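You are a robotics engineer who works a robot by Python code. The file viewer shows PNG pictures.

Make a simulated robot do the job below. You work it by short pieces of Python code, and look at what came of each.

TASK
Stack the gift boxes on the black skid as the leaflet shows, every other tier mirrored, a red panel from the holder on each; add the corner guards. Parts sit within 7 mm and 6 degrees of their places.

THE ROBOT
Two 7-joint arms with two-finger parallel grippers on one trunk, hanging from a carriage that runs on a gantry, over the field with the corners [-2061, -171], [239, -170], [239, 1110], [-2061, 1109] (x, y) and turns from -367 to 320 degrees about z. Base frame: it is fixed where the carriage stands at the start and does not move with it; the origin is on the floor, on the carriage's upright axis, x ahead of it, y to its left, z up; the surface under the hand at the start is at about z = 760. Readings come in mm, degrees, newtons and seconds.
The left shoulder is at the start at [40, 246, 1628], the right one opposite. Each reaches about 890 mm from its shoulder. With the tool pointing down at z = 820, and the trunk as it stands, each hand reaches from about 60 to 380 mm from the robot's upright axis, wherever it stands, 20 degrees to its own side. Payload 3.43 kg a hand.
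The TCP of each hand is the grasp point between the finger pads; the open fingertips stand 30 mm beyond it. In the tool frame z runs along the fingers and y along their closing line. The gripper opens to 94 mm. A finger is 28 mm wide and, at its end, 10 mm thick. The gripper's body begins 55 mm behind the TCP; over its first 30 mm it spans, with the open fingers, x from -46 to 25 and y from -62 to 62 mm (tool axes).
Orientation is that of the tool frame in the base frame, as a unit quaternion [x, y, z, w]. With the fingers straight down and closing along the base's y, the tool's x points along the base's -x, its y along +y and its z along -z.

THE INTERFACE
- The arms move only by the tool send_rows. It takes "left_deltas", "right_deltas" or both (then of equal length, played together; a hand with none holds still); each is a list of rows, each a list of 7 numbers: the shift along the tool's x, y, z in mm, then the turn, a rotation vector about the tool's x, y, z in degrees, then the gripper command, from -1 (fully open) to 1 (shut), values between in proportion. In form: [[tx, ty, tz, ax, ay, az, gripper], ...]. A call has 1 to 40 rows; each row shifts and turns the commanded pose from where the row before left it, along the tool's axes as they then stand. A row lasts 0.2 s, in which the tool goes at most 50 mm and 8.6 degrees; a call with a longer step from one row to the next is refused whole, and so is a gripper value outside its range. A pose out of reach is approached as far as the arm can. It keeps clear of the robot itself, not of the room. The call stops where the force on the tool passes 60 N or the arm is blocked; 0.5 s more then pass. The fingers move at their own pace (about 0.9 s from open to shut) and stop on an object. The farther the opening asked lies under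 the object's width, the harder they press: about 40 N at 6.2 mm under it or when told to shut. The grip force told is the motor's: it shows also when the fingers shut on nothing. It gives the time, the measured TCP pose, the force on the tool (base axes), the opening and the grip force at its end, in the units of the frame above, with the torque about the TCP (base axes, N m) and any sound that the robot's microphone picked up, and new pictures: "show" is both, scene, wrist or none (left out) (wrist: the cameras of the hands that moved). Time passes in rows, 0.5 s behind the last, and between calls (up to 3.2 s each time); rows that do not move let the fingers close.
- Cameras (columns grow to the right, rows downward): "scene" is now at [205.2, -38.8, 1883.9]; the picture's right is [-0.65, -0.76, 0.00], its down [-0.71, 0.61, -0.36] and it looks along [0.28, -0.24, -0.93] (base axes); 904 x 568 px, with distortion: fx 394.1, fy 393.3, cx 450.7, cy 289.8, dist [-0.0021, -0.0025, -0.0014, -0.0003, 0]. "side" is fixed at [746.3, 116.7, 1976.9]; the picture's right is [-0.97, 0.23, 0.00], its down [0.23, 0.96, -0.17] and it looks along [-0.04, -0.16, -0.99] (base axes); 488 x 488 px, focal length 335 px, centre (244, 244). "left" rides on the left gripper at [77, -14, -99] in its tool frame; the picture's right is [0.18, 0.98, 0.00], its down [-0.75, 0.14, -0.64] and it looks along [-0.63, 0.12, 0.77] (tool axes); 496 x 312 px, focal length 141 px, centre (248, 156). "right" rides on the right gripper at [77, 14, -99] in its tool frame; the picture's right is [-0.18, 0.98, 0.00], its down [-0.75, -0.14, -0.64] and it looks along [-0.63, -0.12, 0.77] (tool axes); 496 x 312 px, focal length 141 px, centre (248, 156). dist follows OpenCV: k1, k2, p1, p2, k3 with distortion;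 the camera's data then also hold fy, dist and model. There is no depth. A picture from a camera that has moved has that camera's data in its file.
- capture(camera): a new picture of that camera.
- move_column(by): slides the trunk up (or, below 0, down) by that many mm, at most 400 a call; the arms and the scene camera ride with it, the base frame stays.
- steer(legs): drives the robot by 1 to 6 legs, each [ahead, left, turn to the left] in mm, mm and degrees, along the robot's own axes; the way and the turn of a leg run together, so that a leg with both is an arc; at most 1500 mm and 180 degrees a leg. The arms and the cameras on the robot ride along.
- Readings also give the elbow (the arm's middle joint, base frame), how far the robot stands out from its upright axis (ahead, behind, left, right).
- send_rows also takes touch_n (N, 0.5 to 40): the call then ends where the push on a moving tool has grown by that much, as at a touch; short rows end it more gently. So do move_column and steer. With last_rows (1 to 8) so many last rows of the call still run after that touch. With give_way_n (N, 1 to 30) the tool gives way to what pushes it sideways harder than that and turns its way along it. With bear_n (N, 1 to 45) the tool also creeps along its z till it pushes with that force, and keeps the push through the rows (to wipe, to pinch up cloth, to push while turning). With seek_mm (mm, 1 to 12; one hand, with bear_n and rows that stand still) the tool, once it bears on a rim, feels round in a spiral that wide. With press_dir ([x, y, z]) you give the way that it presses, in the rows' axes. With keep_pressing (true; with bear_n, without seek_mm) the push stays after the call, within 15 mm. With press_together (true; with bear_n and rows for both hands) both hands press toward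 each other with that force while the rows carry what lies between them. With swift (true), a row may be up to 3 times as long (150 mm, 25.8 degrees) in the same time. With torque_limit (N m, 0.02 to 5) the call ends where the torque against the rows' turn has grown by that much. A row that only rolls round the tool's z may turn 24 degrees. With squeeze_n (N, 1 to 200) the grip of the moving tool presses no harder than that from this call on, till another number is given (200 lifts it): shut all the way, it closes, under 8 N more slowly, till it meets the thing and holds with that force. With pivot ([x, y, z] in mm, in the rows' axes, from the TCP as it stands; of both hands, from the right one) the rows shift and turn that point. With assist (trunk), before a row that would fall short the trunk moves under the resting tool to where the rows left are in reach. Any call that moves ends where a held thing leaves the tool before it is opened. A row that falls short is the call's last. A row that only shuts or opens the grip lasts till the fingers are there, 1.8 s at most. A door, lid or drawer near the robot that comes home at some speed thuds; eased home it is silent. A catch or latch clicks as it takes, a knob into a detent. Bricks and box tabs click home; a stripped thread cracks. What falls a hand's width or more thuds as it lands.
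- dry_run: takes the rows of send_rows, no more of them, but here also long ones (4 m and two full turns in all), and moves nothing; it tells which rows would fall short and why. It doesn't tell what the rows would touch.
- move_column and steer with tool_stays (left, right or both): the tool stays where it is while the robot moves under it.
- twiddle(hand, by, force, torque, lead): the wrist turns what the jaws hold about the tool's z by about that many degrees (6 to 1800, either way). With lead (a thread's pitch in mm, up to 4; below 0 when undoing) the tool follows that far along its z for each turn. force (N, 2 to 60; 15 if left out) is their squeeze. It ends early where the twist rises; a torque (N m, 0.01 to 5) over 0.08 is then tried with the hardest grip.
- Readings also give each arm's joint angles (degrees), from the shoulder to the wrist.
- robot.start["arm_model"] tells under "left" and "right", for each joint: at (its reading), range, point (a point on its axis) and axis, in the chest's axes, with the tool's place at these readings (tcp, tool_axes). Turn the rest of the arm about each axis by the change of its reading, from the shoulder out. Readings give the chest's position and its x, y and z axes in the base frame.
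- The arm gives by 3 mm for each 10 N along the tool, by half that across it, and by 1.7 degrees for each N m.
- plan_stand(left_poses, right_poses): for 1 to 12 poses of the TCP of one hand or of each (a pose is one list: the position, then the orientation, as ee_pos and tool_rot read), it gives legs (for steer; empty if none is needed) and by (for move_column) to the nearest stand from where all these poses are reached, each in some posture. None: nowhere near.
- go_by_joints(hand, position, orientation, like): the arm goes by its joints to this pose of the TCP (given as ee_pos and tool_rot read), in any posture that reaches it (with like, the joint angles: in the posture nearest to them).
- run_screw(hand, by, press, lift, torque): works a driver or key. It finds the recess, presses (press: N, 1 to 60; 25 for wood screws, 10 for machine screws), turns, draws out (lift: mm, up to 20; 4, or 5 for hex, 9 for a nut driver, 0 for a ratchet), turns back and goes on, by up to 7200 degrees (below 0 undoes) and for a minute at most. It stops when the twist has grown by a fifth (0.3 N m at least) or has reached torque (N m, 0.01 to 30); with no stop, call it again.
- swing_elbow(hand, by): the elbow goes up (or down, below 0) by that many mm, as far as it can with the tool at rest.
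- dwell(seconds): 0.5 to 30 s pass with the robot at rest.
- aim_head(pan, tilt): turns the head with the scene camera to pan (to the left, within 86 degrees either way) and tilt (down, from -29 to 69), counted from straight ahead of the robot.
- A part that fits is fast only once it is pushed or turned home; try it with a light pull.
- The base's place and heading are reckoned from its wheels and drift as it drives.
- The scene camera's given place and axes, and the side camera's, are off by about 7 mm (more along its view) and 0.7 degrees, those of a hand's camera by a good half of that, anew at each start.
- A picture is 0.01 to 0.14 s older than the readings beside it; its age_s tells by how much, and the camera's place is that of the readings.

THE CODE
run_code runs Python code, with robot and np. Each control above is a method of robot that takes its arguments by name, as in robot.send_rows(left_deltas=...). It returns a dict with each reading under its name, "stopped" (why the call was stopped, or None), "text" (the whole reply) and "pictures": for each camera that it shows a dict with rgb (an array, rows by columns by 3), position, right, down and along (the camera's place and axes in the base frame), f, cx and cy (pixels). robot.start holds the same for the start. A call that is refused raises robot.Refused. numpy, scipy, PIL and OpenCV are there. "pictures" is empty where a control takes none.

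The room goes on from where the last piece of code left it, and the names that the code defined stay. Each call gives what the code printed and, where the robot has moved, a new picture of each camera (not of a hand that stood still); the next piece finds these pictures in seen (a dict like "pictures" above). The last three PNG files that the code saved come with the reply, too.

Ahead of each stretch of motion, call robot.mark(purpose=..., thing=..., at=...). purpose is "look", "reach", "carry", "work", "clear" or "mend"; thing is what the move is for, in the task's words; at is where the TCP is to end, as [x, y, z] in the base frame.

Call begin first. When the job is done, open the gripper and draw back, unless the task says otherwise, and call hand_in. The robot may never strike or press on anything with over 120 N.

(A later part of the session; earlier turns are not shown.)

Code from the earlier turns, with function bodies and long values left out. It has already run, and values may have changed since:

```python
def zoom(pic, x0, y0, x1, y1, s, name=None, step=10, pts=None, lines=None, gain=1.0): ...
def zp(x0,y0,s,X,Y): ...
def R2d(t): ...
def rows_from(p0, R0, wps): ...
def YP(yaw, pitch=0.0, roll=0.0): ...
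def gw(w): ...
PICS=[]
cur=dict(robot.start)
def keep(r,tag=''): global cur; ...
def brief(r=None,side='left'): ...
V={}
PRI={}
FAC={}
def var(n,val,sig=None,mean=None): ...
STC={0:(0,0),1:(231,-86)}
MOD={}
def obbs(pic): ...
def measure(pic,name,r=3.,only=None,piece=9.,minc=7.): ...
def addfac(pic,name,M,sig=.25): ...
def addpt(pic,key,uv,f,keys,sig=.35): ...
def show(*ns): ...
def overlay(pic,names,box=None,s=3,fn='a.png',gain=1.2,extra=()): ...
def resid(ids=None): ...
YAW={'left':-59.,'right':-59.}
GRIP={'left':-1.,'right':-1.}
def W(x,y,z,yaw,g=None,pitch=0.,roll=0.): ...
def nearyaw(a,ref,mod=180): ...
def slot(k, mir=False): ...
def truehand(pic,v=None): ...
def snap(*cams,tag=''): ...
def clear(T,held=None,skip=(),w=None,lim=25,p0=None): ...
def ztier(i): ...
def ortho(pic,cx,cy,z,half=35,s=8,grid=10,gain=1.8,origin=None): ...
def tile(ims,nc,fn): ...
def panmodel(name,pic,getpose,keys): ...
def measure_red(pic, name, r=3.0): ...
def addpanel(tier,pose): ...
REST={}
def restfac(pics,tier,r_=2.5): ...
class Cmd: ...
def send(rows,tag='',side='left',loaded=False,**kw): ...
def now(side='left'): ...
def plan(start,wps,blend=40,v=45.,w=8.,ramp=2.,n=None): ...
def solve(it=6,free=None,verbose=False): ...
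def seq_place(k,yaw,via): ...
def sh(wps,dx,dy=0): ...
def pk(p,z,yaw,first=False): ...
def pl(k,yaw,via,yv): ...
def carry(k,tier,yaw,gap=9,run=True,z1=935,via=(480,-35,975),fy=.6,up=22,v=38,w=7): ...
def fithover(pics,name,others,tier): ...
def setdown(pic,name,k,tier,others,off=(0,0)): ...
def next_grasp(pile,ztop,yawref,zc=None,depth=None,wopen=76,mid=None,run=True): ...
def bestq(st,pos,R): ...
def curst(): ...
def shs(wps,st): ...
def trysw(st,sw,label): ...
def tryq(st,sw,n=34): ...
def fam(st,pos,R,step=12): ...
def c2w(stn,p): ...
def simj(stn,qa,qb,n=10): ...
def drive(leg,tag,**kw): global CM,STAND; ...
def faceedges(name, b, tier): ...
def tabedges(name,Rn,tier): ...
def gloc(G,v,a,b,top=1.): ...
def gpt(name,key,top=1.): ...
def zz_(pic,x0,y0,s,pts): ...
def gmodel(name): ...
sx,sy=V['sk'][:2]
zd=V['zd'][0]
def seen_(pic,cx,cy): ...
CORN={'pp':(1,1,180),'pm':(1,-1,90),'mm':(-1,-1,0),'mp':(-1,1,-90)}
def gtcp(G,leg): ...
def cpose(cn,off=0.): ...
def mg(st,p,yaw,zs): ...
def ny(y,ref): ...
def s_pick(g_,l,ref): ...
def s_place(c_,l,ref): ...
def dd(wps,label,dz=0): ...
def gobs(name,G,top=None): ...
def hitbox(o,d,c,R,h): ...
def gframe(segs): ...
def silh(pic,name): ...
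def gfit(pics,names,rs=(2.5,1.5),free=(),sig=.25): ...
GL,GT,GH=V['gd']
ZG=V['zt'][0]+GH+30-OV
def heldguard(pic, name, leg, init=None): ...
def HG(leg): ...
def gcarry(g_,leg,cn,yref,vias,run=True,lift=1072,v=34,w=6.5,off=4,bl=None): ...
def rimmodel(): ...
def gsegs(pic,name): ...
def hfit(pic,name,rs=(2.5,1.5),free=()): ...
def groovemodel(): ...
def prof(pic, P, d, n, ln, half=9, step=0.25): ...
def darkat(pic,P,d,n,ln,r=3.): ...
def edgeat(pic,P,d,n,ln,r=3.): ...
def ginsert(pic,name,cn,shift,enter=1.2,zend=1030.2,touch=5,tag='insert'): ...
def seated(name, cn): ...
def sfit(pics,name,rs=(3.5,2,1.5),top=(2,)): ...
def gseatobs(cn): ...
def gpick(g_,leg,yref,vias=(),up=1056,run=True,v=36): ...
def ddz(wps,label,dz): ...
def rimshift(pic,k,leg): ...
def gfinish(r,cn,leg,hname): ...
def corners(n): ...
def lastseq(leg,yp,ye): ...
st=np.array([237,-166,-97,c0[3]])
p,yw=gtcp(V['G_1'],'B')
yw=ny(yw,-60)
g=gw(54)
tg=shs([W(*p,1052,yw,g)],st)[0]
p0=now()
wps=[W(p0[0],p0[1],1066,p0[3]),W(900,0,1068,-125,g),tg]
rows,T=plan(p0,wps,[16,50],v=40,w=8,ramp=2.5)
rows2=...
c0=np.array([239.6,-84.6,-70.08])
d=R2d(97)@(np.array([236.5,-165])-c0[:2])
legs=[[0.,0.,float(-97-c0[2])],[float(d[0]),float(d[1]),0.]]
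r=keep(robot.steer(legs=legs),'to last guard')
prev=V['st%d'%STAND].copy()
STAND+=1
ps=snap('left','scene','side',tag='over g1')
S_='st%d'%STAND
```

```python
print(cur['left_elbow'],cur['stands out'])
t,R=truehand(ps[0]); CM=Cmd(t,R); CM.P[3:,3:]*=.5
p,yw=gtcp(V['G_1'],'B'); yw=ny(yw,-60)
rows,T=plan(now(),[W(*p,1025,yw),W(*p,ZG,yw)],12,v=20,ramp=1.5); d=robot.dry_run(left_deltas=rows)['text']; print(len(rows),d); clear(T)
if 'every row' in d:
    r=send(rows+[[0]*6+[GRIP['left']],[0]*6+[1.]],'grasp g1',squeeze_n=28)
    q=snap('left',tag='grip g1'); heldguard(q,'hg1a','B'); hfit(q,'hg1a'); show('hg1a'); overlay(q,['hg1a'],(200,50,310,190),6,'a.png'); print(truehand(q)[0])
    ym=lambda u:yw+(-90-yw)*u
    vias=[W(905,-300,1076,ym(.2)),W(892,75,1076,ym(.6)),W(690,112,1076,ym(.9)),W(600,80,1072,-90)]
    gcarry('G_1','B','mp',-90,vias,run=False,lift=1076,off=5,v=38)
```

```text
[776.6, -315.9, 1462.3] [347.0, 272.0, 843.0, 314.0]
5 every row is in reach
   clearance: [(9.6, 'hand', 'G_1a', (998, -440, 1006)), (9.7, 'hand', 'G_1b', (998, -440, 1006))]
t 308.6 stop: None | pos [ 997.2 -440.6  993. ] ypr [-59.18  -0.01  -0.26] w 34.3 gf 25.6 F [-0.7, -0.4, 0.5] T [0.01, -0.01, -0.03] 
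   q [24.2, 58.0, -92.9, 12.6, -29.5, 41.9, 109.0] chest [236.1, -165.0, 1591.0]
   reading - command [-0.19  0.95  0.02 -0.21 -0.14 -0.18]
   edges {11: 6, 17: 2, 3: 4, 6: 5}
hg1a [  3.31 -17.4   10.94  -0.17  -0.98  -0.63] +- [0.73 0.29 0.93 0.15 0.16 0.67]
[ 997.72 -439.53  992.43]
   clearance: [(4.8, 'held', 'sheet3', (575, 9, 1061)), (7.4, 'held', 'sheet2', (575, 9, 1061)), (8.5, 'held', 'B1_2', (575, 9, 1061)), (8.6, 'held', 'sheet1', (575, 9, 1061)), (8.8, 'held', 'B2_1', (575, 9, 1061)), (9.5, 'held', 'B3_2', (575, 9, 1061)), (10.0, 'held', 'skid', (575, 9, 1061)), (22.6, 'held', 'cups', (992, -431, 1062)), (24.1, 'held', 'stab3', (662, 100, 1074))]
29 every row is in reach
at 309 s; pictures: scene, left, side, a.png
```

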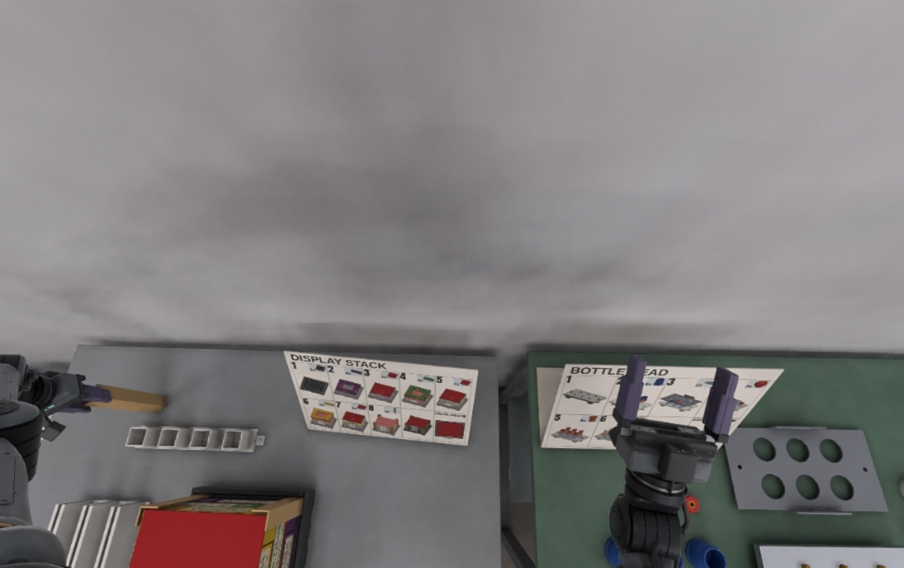

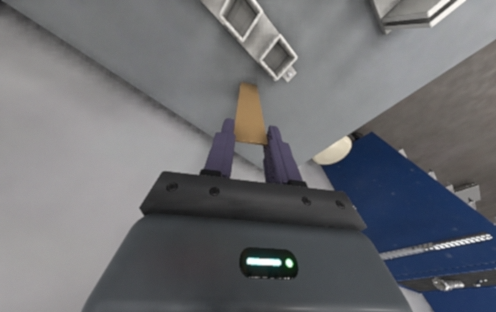

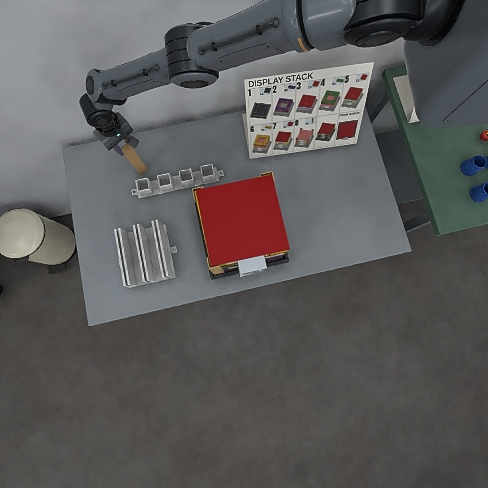

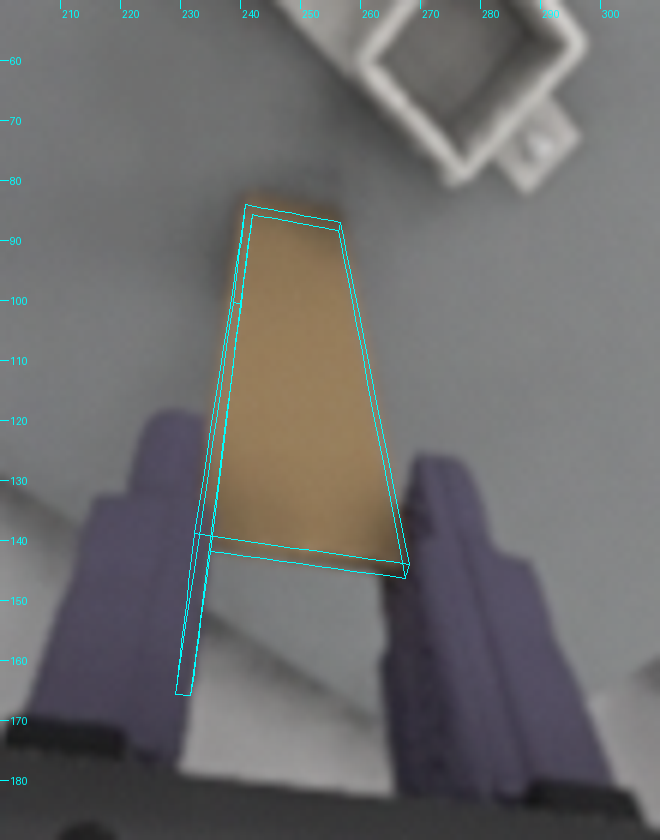

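```python
if gcarry('G_1','B','mp',-90,vias,lift=1076,off=5,v=38):
    ps=snap('left','scene','side',tag='hover g1')
    heldguard(ps[0],'hg1b','B',[2.2,-17,13,0,0,0]); PRI['hg1b']=(np.array([2.2,-17.,13.2,0,0,0]),np.array([1.5,.4,.25,.6,1.,.6])); hfit(ps[0],'hg1b'); show('hg1b'); restfac(ps[:1],3,4); solve(it=3,free={'n%d'%ps[0]['id']}); resid([ps[0]['id']])
    overlay(ps[0],['hg1b','rim','R3d@%d'%ps[0]['id']],(190,50,370,185),7,'a.png',gain=1.8); S_=MOD['hg1b'][1](V); print((S_[12:18,0]-[sx,sy,zd]).round(1))
    ortho(ps[0],sx-110,sy+115,zd,half=45,s=10,gain=2.4).save('b.png'); shift=rimshift(ps[0],1,'B'); print(shift); print('foot edge',np.round(edgeat(ps[0],(S_[17,0]+S_[17,1])/2,(1,0,0),(0,1,0),22),2))
```

```text
clearance: [(4.8, 'held', 'sheet3', (575, 9, 1061)), (7.4, 'held', 'sheet2', (575, 9, 1061)), (8.5, 'held', 'B1_2', (575, 9, 1061)), (8.6, 'held', 'sheet1', (575, 9, 1061)), (8.8, 'held', 'B2_1', (575, 9, 1061)), (9.5, 'held', 'B3_2', (575, 9, 1061)), (10.0, 'held', 'skid', (575, 9, 1061)), (22.6, 'held', 'cups', (992, -431, 1062)), (24.1, 'held', 'stab3', (662, 100, 1074))]
29 every row is in reach
t 314.9 stop: None | pos [ 575.5    8.4 1062.6] ypr [-89.76   0.16   0.16] w 34.3 gf 25.3 F [-0.3, 0.1, 0.3] T [-0.04, 0.04, -0.01] 
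   q [-37.4, 63.7, -100.6, 111.5, 59.9, -32.9, 61.0] chest [236.2, -165.0, 1591.3]
   reading - command [ 0.83 -0.23  0.98  0.16  0.16  0.23]
   edges {3: 2, 7: 3, 11: 7, 12: 2, 17: 2}
hg1b [  0.11 -16.11  13.51   0.53   1.01   0.19] +- [0.08 0.24 0.23 0.11 0.09 0.2 ]
(188, 'hg1b') 17 2.83; (188, 'R3d@188') 19 0.94; 
[[-132.9  134.6   11. ]
 [-132.9   99.8   10.3]
 [-130.1   99.8   10.2]
 [-130.2  131.9   10.9]
 [ -98.1  131.9   10.5]
 [ -98.1  134.7   10.6]]
   groove [[1.9, 4.6], [1.8, 5.0], [-7.2, 2.0], [3.2, 0.3]] top edge [[2.0, 2.7], [1.9, 2.5], [2.0, 2.7], [0.5, 2.1]] | side edge [-0.6 11.3] corner groove [nan  0.]
[0.57 1.81]
foot edge [-0.18 21.88]
at 315 s; pictures: scene, left, side, a.png, b.png
```

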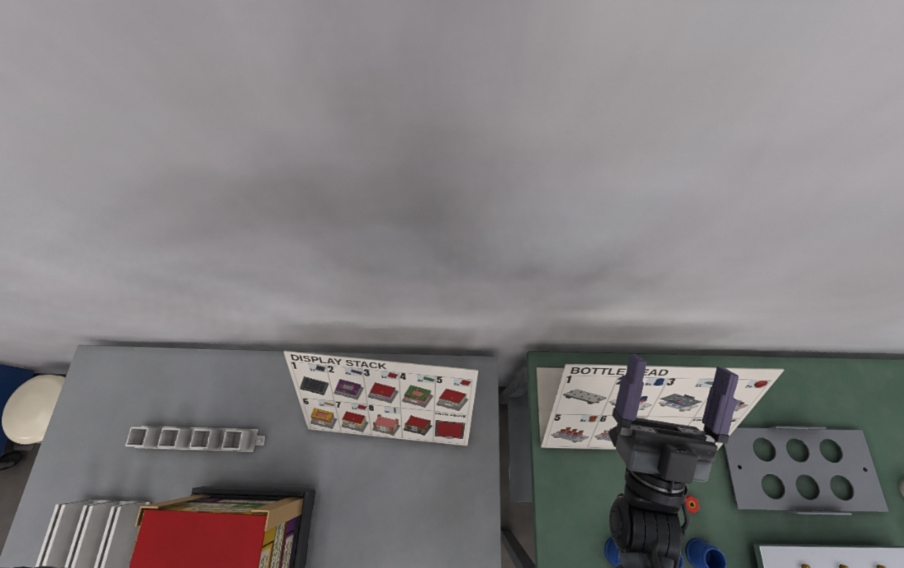

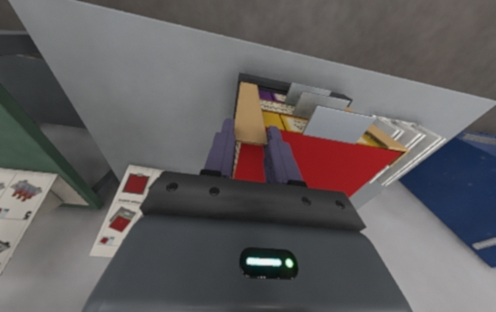

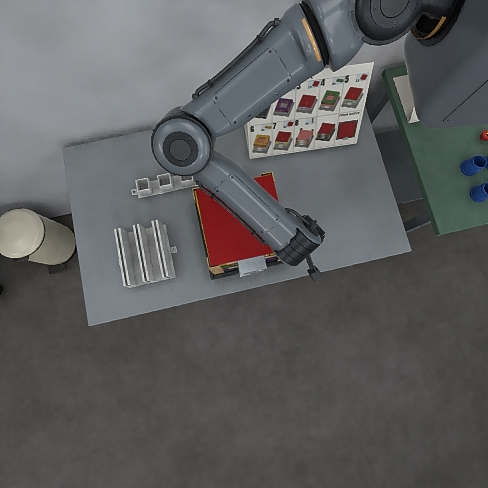

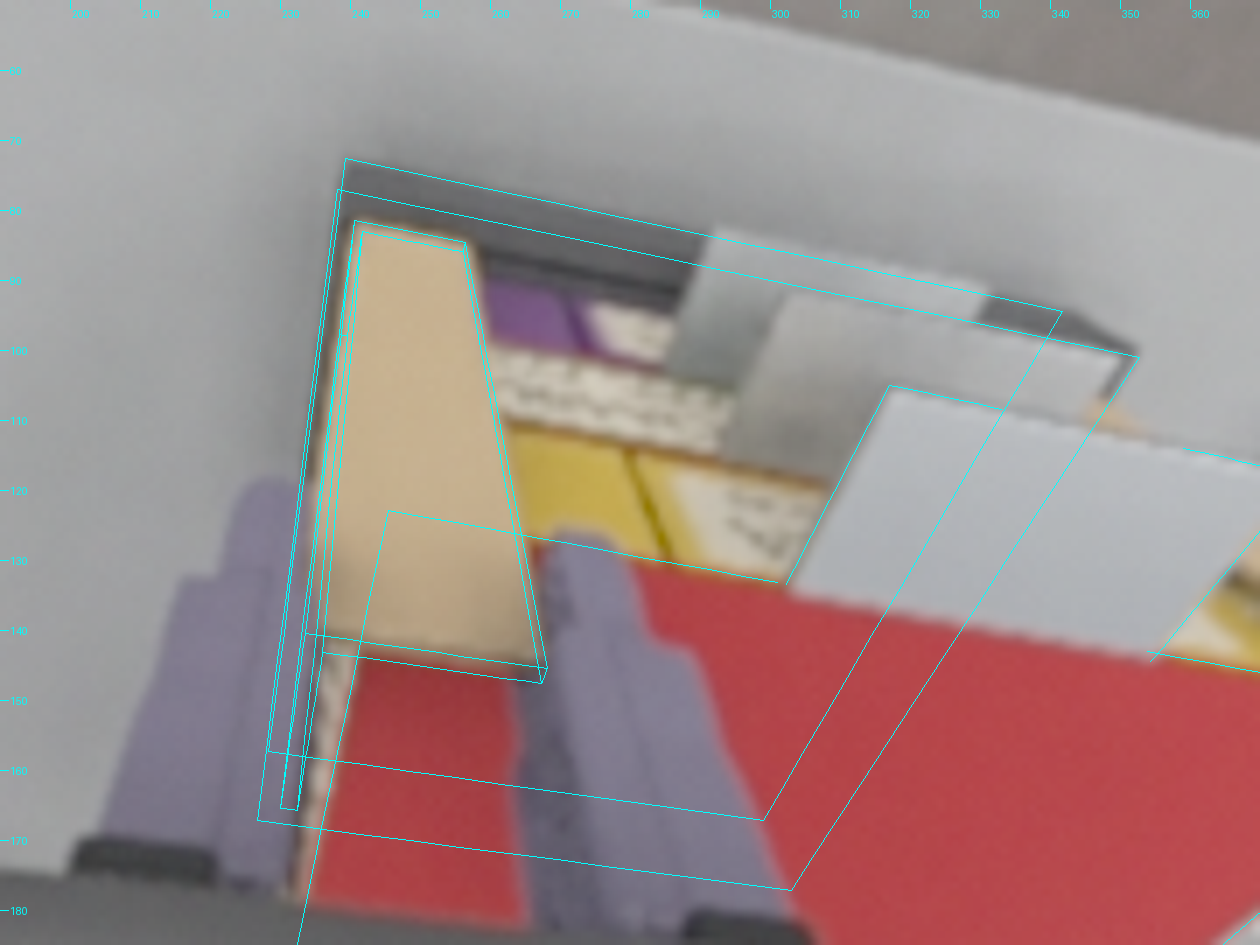

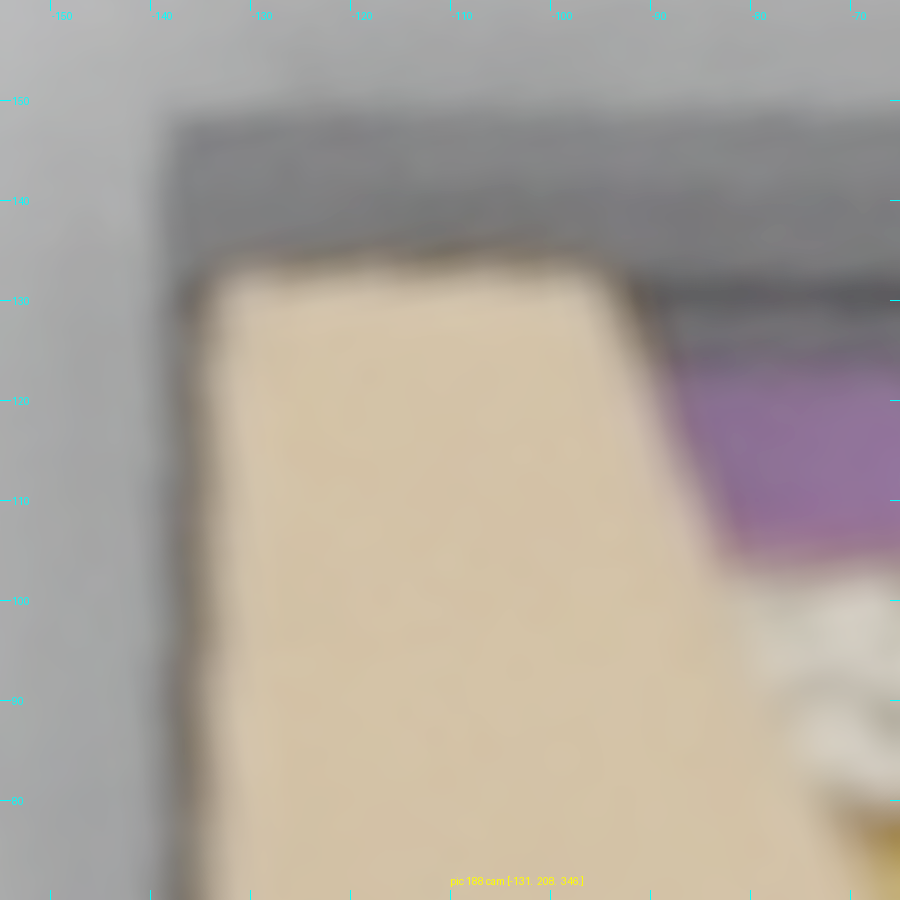

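```python
PRI['hg1b']=(np.array([2.2,-17.,13.2,0,0,0]),np.array([.2,.3,.25,.6,1.,.4])); V['hg1b'][0]=2.2; V['hg1b'][4]=.5
for r_ in (2,1.5):
    addfac(ps[0],'hg1b',measure(ps[0],'hg1b',r=r_,only=[6,11,17],minc=10,piece=6)); solve(it=4,free={'hg1b'})
show('hg1b'); resid([ps[0]['id']]); S_=MOD['hg1b'][1](V); print((S_[12:18,0]-[sx,sy,zd]).round(1),(S_[0,0]-[sx,sy,zd]).round(1))
overlay(ps[0],['hg1b'],(215,65,285,175),9,'b.png',gain=1.2)
```

```text
hg1b [  1.33 -16.79  13.29   0.34   0.78   1.23] +- [0.15 0.21 0.25 0.13 0.1  0.31]
(188, 'hg1b') 15 1.81; (188, 'R3d@188') 19 0.94; 
[[-132.9  135.    11.2]
 [-133.4  100.2   10.6]
 [-130.7  100.1   10.6]
 [-130.1  132.1   11.1]
 [ -98.1  131.6   10.9]
 [ -98.1  134.4   10.9]] [-131.1  131.3  231.7]
at 315 s; pictures: b.png
```

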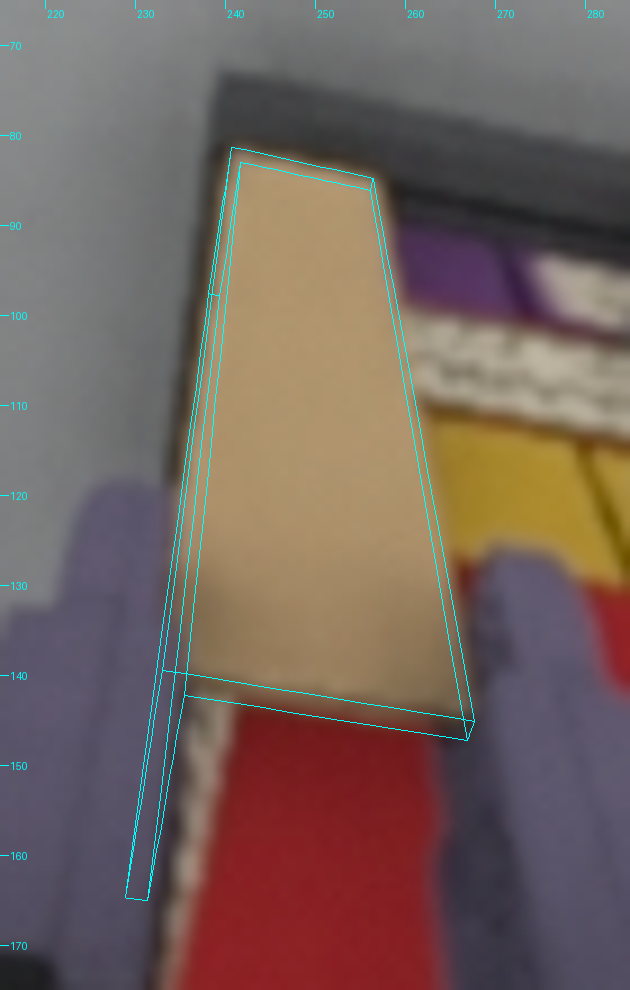

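```python
PRI['hg1b']=(np.array([2.2,-17.,13.2,0,0,0]),np.array([.02,.05,.02,.6,1.,.02])); V['hg1b']=np.array([2.2,-17,13.2,.3,.5,0]); solve(it=5,free={'hg1b'}); show('hg1b')
S_=MOD['hg1b'][1](V); print((S_[[12,17,0],0]-[sx,sy,zd]).round(1))
def gfinish(r,cn,leg,hname):
    q=snap('left',tag='in '+cn); heldguard(q,hname+'c',leg,V[hname])
    ok=r['stopped'] is None and r['left_ee_pos'][2]<1037 and abs(r['left_ft_force'][2])<2
    if not ok: overlay(q,[hname+'c'],(190,40,320,170),8,'a.png',gain=1.6); print('NOT OPENED'); return None
    robot.mark(purpose='clear',thing='corner guard',at=[float(a) for a in CM.t])
    r=send([[0]*6+[gw(50)]],'open '+cn); q2=snap('left','scene','side',tag='released '+cn)
    seated('S_'+cn,cn); restfac(q2[:1],3,4); solve(it=3,free={'n%d'%q2[0]['id']}); sfit(q2[:1],'S_'+cn,top=(2,) if leg=='A' else (3,)); gseatobs(cn)
    tile([overlay(q,[hname+'c'],(200,60,300,180),7,None,gain=1.5),overlay(q2[0],['S_'+cn,REST[3]+'@%d'%q2[0]['id']],(200,60,300,180),7,None,gain=1.5)],2,'a.png'); return q2
r=ginsert(ps[0],'hg1b','mp',np.array([.6,1.6]),zend=1033.2)
q=gfinish(r,'mp','B','hg1b')
```

```text
hg1b [  2.2  -17.    13.2    0.31   0.45   0.  ] +- [0.02 0.05 0.02 0.08 0.09 0.02]
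[[-133.   134.5   11.3]
 [ -98.2  134.7   11. ]
 [-131.3  132.1  231.8]]
   turn [-0.62 -0.43 -0.33]
   shift [ 4.5 -3.1] foot height 11.3 end depth -17.7 entry z 1050.9 lag [-0.4  0.2  0. ]
t 317.6 stop: None | pos [ 579.7    2.2 1031.6] ypr [-90.32  -0.49  -0.32] w 34.3 gf 25.4 F [0.2, 0.8, -0.3] T [0.06, 0.04, -0.02] 
   q [-35.5, 61.9, -98.7, 106.8, 55.3, -33.3, 64.7] chest [236.0, -165.0, 1591.3]
   reading - command [-0.55 -2.03 -2.07  0.24 -0.11 -0.03]
t 318.4 stop: None | pos [ 579.7    2.5 1031.5] ypr [-90.32  -0.49  -0.32] w 50.1 gf 0.1 F [0.2, 0.2, 0.3] T [0.0, -0.01, -0.01] 
   q [-35.6, 61.9, -98.7, 106.7, 55.2, -33.3, 64.7] chest [236.1, -165.0, 1591.3]
   reading - command [-0.28 -1.07 -1.46  0.23 -0.05 -0.06]
   edges {0: 3, 11: 6, 3: 3, 6: 7}
S_mp [ 563.73    7.78  -89.9  1001.75   -1.02   -0.67] +- [0.38 0.97 0.76 1.15 0.39 0.15]
   top above the panel 3.3 | corner off its place: deck [0.5 1.8] top [-1.7  5. ] turn 0.1
at 318 s; pictures: scene, left, side, a.png
```

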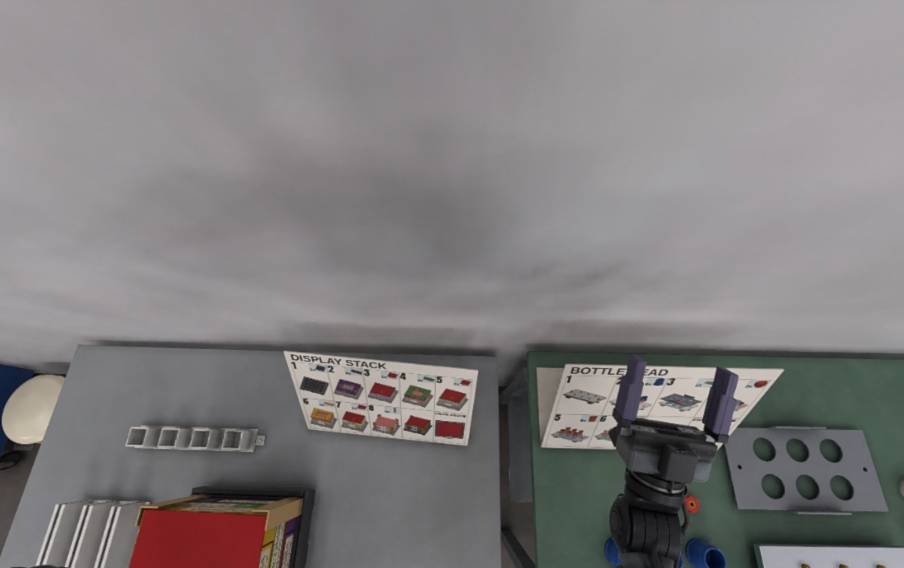

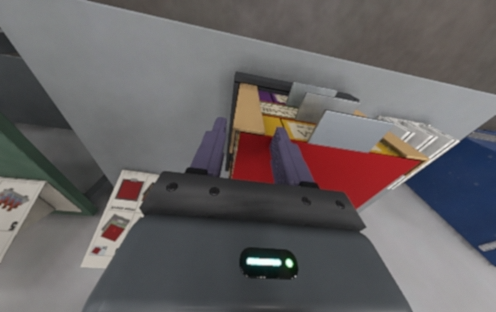

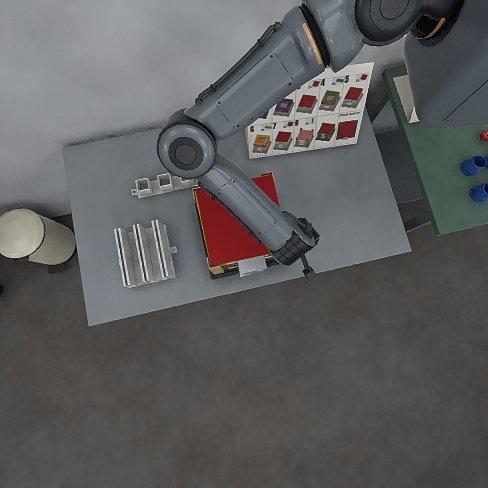

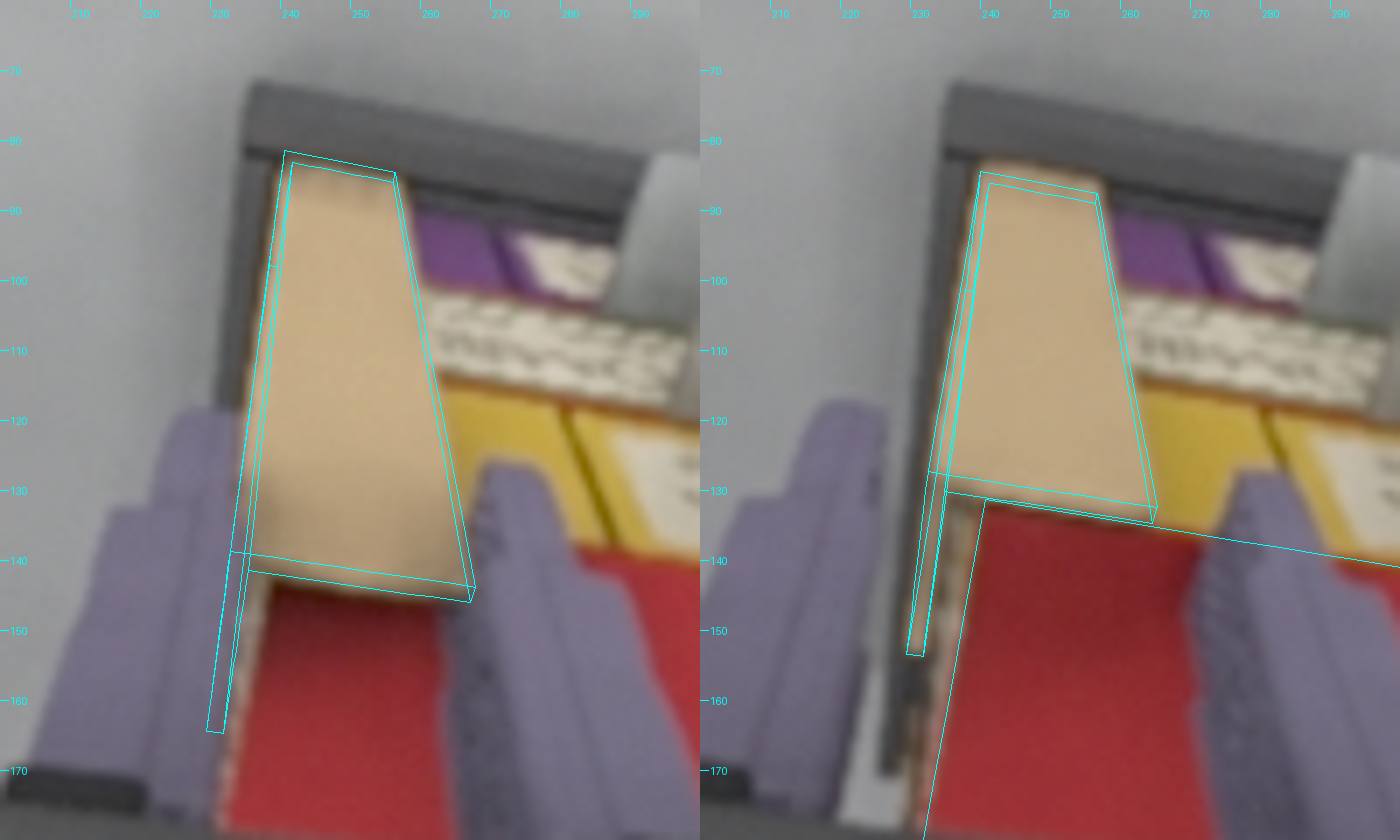

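```python
p0=now(); wps=[W(p0[0],p0[1],1085,-90),W(545,150,1150,-90,gw(80))]
rows,T=plan(p0,wps,30,v=36,ramp=2.5); clear(T[1:],p0=T[0]); d=robot.dry_run(left_deltas=rows)['text']; print(len(rows),d,T[:3,:3].round(1))
if 'every row' in d:
    robot.mark(purpose='clear',thing='corner guard',at=[545.,150.,1150.])
    r=send(rows,'draw back'); fin=snap('left','scene','side',tag='final')
    zoom(fin[0],150,40,400,200,6,'a.png',gain=1.2); zoom(fin[2],175,155,315,295,8,'b.png',gain=1.2); zoom(fin[1],110,470,340,568,6,'c.png',gain=1.2)
```

```text
clearance: [(15.6, 'hand', 'sheet3', (580, 4, 1043)), (15.9, 'hand', 'Smpa', (580, 4, 1043)), (15.9, 'hand', 'Smpb', (580, 4, 1043)), (19.7, 'hand', 'B3_2', (580, 4, 1043)), (23.7, 'hand', 'B3_1', (580, 4, 1043))]
9 every row is in reach [[ 580.9    4.3 1039. ]
 [ 580.9    4.4 1058. ]
 [ 578.    15.9 1086.6]]
t 320.6 stop: None | pos [ 544.6  148.4 1151.5] ypr [-89.84   0.32   0.  ] w 79.1 gf 0.0 F [0.6, 0.0, 0.8] T [0.01, -0.01, 0.0] 
   q [-55.5, 48.9, -106.2, 99.7, 82.6, -23.2, 51.3] chest [235.9, -165.3, 1590.2]
   reading - command [ 0.69 -0.58  1.5   0.    0.32  0.12]
at 321 s; pictures: scene, left, side, a.png, b.png, c.png
```

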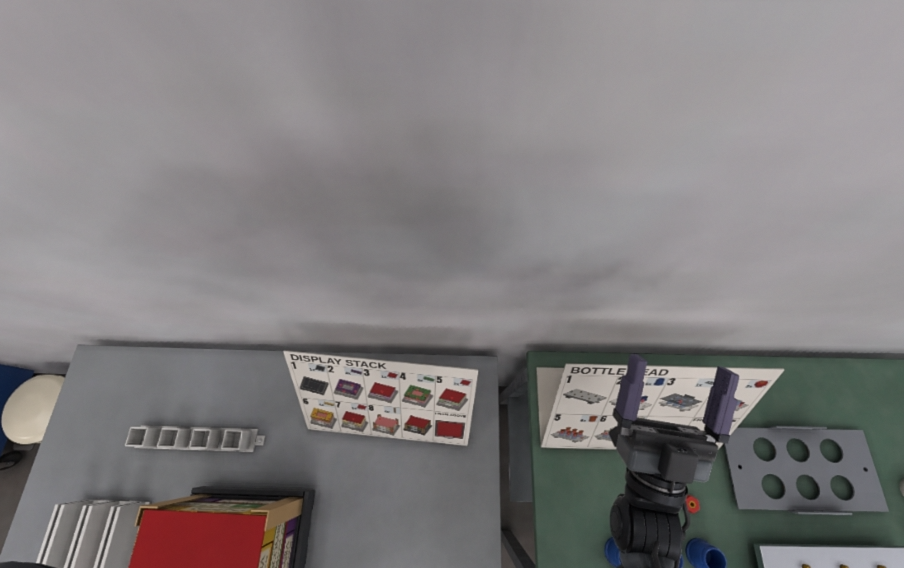

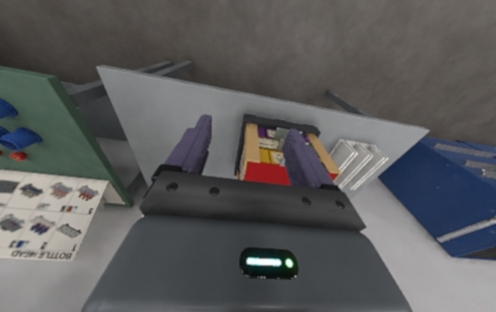

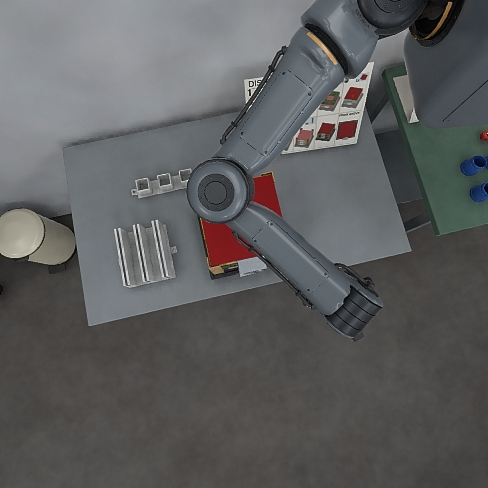

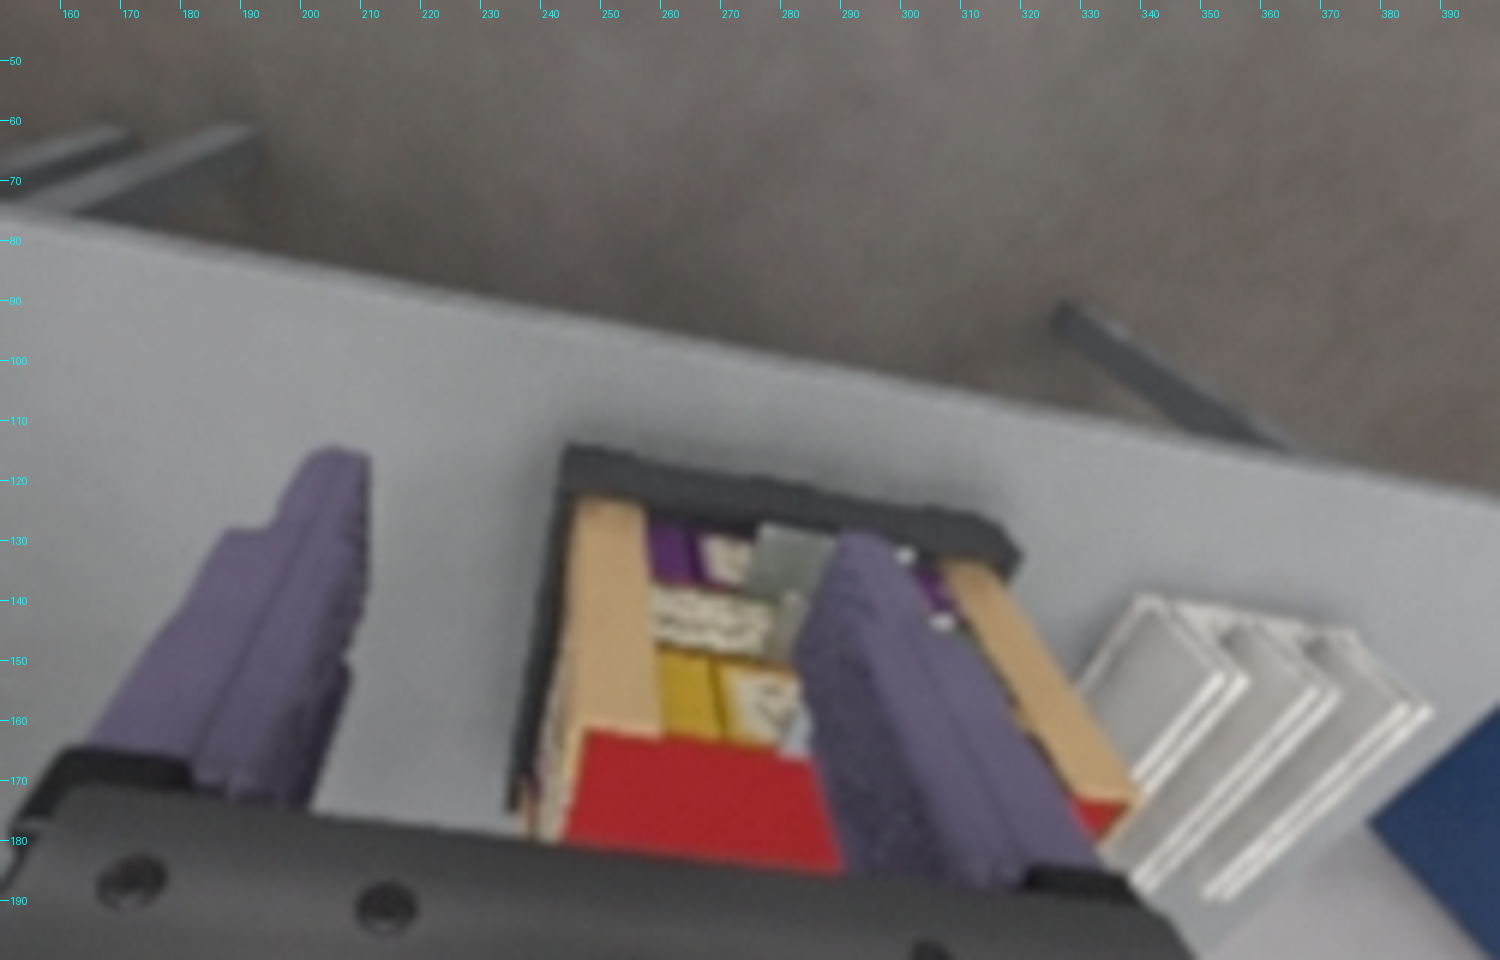

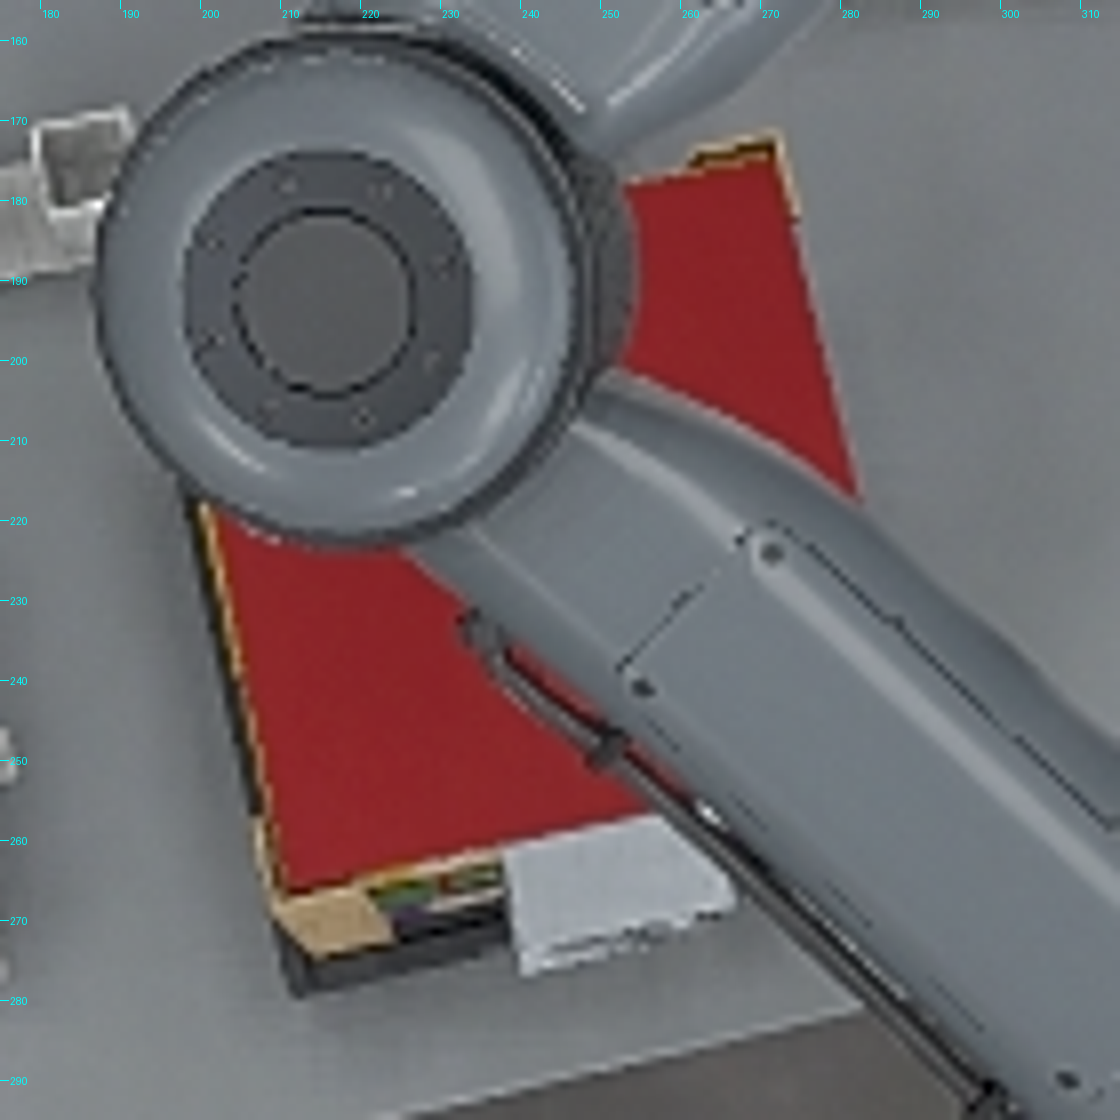

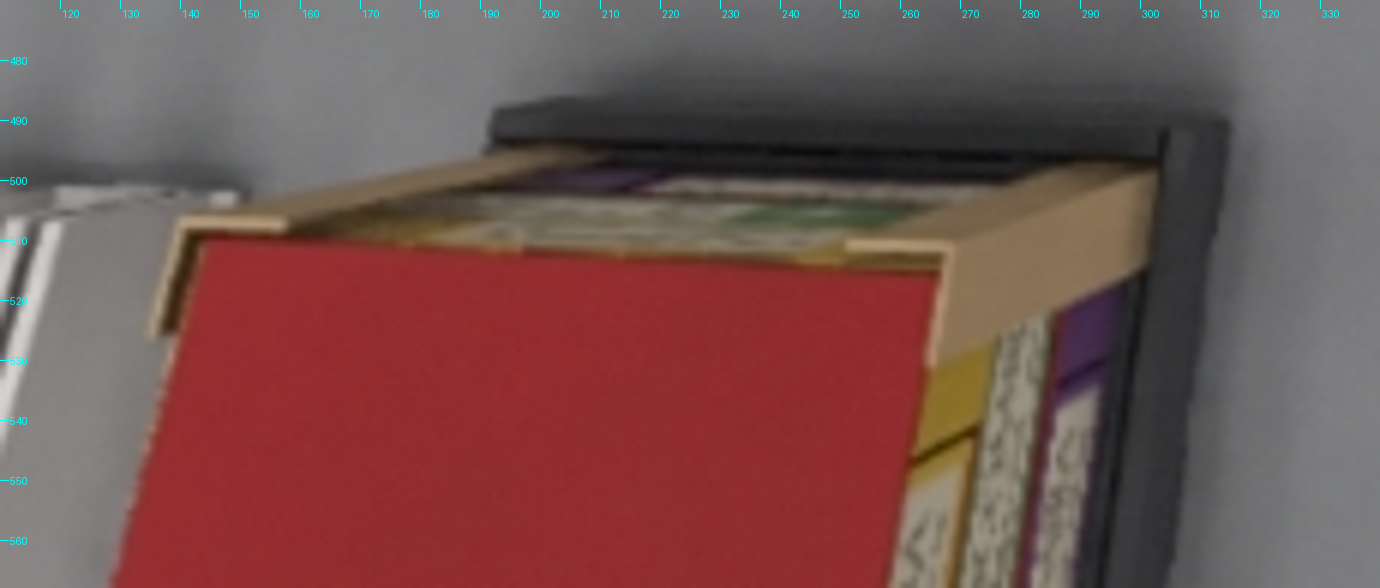

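```python
var('R3e',V['R3d'],[10,10,5]); REST[3]='R3e'
over=[p_ for p_ in PICS if p_['tag']=='over g1']
for r_ in (3,2):
    restfac([fin[1],fin[2],over[2],q[0]],3,r_); solve(it=4,free={'R3e','n%d'%fin[1]['id']})
show('R3e'); print(corners('R3e'))
restfac(fin[:1],3,3); solve(it=3,free={'n%d'%fin[0]['id']})
def sp(n,k): 
    return lambda v:(lambda S_:{'C':(S_[0,0]+S_[3,0])/2,'A':(S_[1,0]+S_[2,0])/2,'B':(S_[4,0]+S_[5,0])/2,'I':S_[3,0],'Bi':S_[4,0]}[k])(MOD[n][1](v))
for n_,pts in (('S_pm',[('C',(186,222)),('B',(288,223)),('A',(154,338))]),('S_mm',[('C',(950,246)),('A',(846,245)),('B',(930,365))])):
    for k,uv in pts: addpt(fin[1],n_+k,zp(110,470,6,*uv),sp(n_,k),[n_],sig=.4)
for n_,pts in (('S_mp',[('I',(584,729)),('Bi',(661,739))]),('S_pp',[('I',(1124,803))])):
    for k,uv in pts: addpt(fin[0],n_+k,zp(150,40,6,*uv),sp(n_,k),[n_],sig=.4)
solve(it=5,free={'S_pm','S_mm','S_mp','S_pp'})
for cn in CORN:
    S_=MOD['S_'+cn][1](V); zt_=V['S_'+cn][3]; mid=S_[6,1]+(S_[6,0]-S_[6,1])*(zt_-GH/2-zd)/(zt_-zd)
    print(cn,'top over panel',round(zt_-ztier(3)-V['tp'][0],1),'middle off',(mid[:2]-cpose(cn)[:2]).round(1),'top off',(S_[6,0,:2]-cpose(cn)[:2]).round(1),'turn',round(V['S_'+cn][2]-cpose(cn)[2],1),'lean',V['S_'+cn][4:].round(1))
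for tier in (1,2,3): print(tier,[((V['B%d_%d'%(tier,k)][:2]-slot(k,tier==2)[:2]).round(1).tolist()) for k in range(4)])
print('panels',[(V[n][:2]-[sx,sy]).round(1).tolist()+[round(V[n][2],1)] for n in ('R1','R2','R3e')])
faceedges('f31','B3_1',3)
tile([overlay(fin[0],['S_mp','S_pp','f31'],(225,105,350,190),7,None),overlay(q[0],['S_mp','S_pp','f31'],(220,70,440,185),4,None)],1,'a.png')
print(cur['left_width'],cur['right_width'],cur['left_ee_pos'],cur['right_ee_pos'])
```

```text
R3e [ 687.34 -118.42   -0.99] +- [0.17 0.15 0.08]
[[119.4, 118.9], [115.3, -119.6], [-123.3, -115.5], [-119.2, 123.1]]
pp top over panel -1.1 middle off [-1.2 -1.4] top off [-2.8 -3.2] turn 0.0 lean [ 1.  -0.8]
pm top over panel -0.0 middle off [0.8 1.1] top off [-0.9  1.5] turn 1.0 lean [-0.2 -0.8]
mm top over panel 1.0 middle off [ 1.2 -0.5] top off [1.3 0.8] turn 1.6 lean [-0.6  0.1]
mp top over panel 4.4 middle off [-0.4  3.2] top off [-1.6  5.6] turn -0.1 lean [-1.3 -0.6]
1 [[0.6, 0.4], [0.2, 0.8], [-0.4, 0.7], [-0.5, 1.8]]
2 [[0.8, 1.4], [-0.2, -0.2], [1.1, -0.0], [1.3, 1.2]]
3 [[0.4, 0.7], [-0.3, 0.0], [0.3, -0.3], [-1.5, 0.3]]
panels [[-0.4, -0.4, np.float64(-0.3)], [0.4, 0.9, np.float64(-0.3)], [-2.0, 1.7, np.float64(-1.0)]]
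79.1 93.8 [544.6, 148.4, 1151.5] [-53.8, -445.1, 1379.4]
at 321 s; pictures: a.png
```

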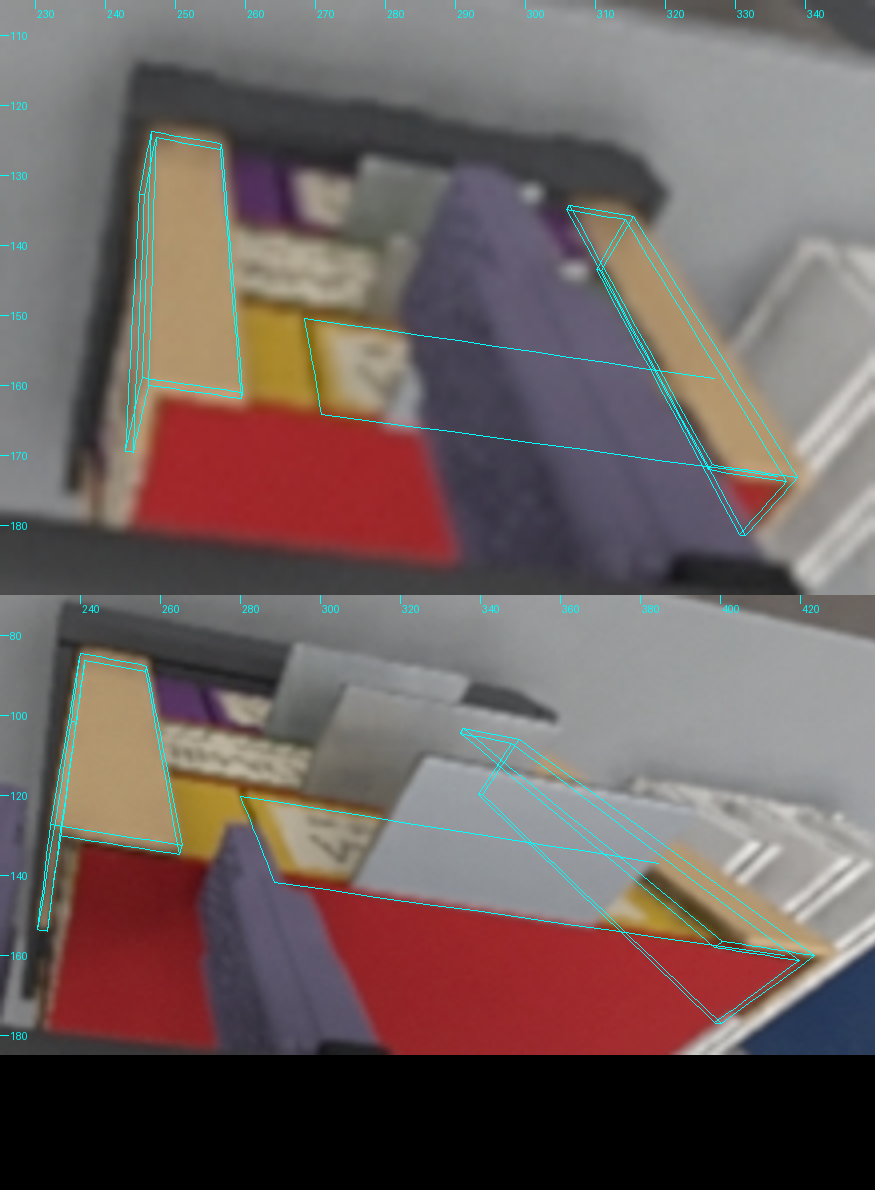

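```python
for k in [k for k in FAC if k[0]==fin[0]['id']]: FAC.pop(k)
def face2(name,b,tier,us):
    def f(v):
        x,y,th=v[b]; ang=nearyaw(th,0); along=abs((ang+45)%180-45)<45; z1=v['zd'][0]+tier*v['H'][0]+(tier-1)*v['tp'][0]; z0=z1-v['H'][0]; yy=y+(27.55 if along else 89.5)
        return np.array([[[sx+us[0],yy,z],[sx+us[1],yy,z]] for z in (z1,z0)])
    MOD[name]=([b,'zd','H','tp'],f,['edge']*2)
pp_=[p_ for p_ in PICS if p_['tag']=='hover g1' and p_['cam']=='left'][0]
for p_ in (fin[0],q[0]):
    nid='n%d'%p_['id']; PRI[nid]=(np.zeros(6),np.array([1.5,1.5,1.5,.2,.2,.2]))
    for r_ in (2.5,1.5):
        ob=obbs; globals()['obbs']=lambda pic:[o for o in ob(pic) if o[0] in('f','g')]
        try: M=measure(p_,'rim',r=r_,only=[3,6],minc=14)
        finally: globals()['obbs']=ob
        if len(M): M=M[((M[:,0]==3)&(M[:,3]<.6))|((M[:,0]==6)&((M[:,3]>.72)|(M[:,3]<.1)))]
        addfac(p_,'rim',M[M[:,0]==3],sig=.35)
        m=panmodel('R3e',p_,lambda v:np.array([v['R3e'][0],v['R3e'][1],ztier(3)+v['tp'][0],v['R3e'][2],0,0]),['R3e','zd','H']); M=measure_red(p_,m,r_)
        M=M[~((M[:,0]==3)&(M[:,3]>.5))&~((M[:,0]==4)&(M[:,3]<.2))&~((M[:,0]==2)&(M[:,3]<.5))]; addfac(p_,m,M,sig=.35)
        solve(it=4,free={nid})
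    show(nid)
for r_ in (2.5,1.5,1.5):
    for p_ in (fin[0],q[0]):
        ob=obbs; globals()['obbs']=lambda pic:[o for o in ob(pic) if o[0] in('f','g')]
        try: M=measure(p_,'S_mp',r=r_,only=[3,11,6] if p_ is q[0] else [3,11],minc=10,piece=5)
        finally: globals()['obbs']=ob
        addfac(p_,'S_mp',M,sig=.3)
    solve(it=4,free={'S_mp'})
show('S_mp'); resid([fin[0]['id'],q[0]['id']])
S_=MOD['S_mp'][1](V); zt_=V['S_mp'][3]; mid=S_[6,1]+(S_[6,0]-S_[6,1])*(zt_-GH/2-zd)/(zt_-zd); print('mp top over panel',round(zt_-ztier(3)-V['tp'][0],1),'middle off',(mid[:2]-cpose('mp')[:2]).round(1),'top off',(S_[6,0,:2]-cpose('mp')[:2]).round(1))
seated('N_pp','pp'); seated('N_mp','mp')
tile([overlay(fin[0],['S_mp','N_pp','R3e@%d'%fin[0]['id'],'rim'],(225,105,350,190),8,None),overlay(q[0],['S_mp','N_pp','R3e@%d'%q[0]['id']],(220,70,440,185),4.5,None)],1,'a.png')
tile([overlay(over[2],['N_pp','S_pm','S_mm'],(185,160,305,290),8,None),zoom(over[2],185,160,305,290,8)],2,'b.png')
```

```text
n195 [ 0.15 -1.12  0.03  0.12  0.   -0.01] +- [1.18 1.08 1.5  0.16 0.13 0.2 ]
n192 [ 0.13 -2.66 -0.36 -0.23  0.02 -0.06] +- [0.33 0.42 0.32 0.14 0.09 0.07]
S_mp [ 563.85    7.72  -89.56 1002.35   -1.08   -0.74] +- [0.37 0.94 1.2  1.24 0.41 0.16]
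(192, 'R3d@192') 24 1.23; (192, 'S_mp') 20 0.52; (192, 'R3e@192') 16 1.38; (195, 'rim') 4 0.21; (195, 'R3e@195') 1 0.46; (192, 'rim') 4 1.30; (195, 'S_mp') 8 2.53; 
mp top over panel 3.9 middle off [-0.4  3.1] top off [-1.8  5.2]
at 321 s; pictures: a.png, b.png
```

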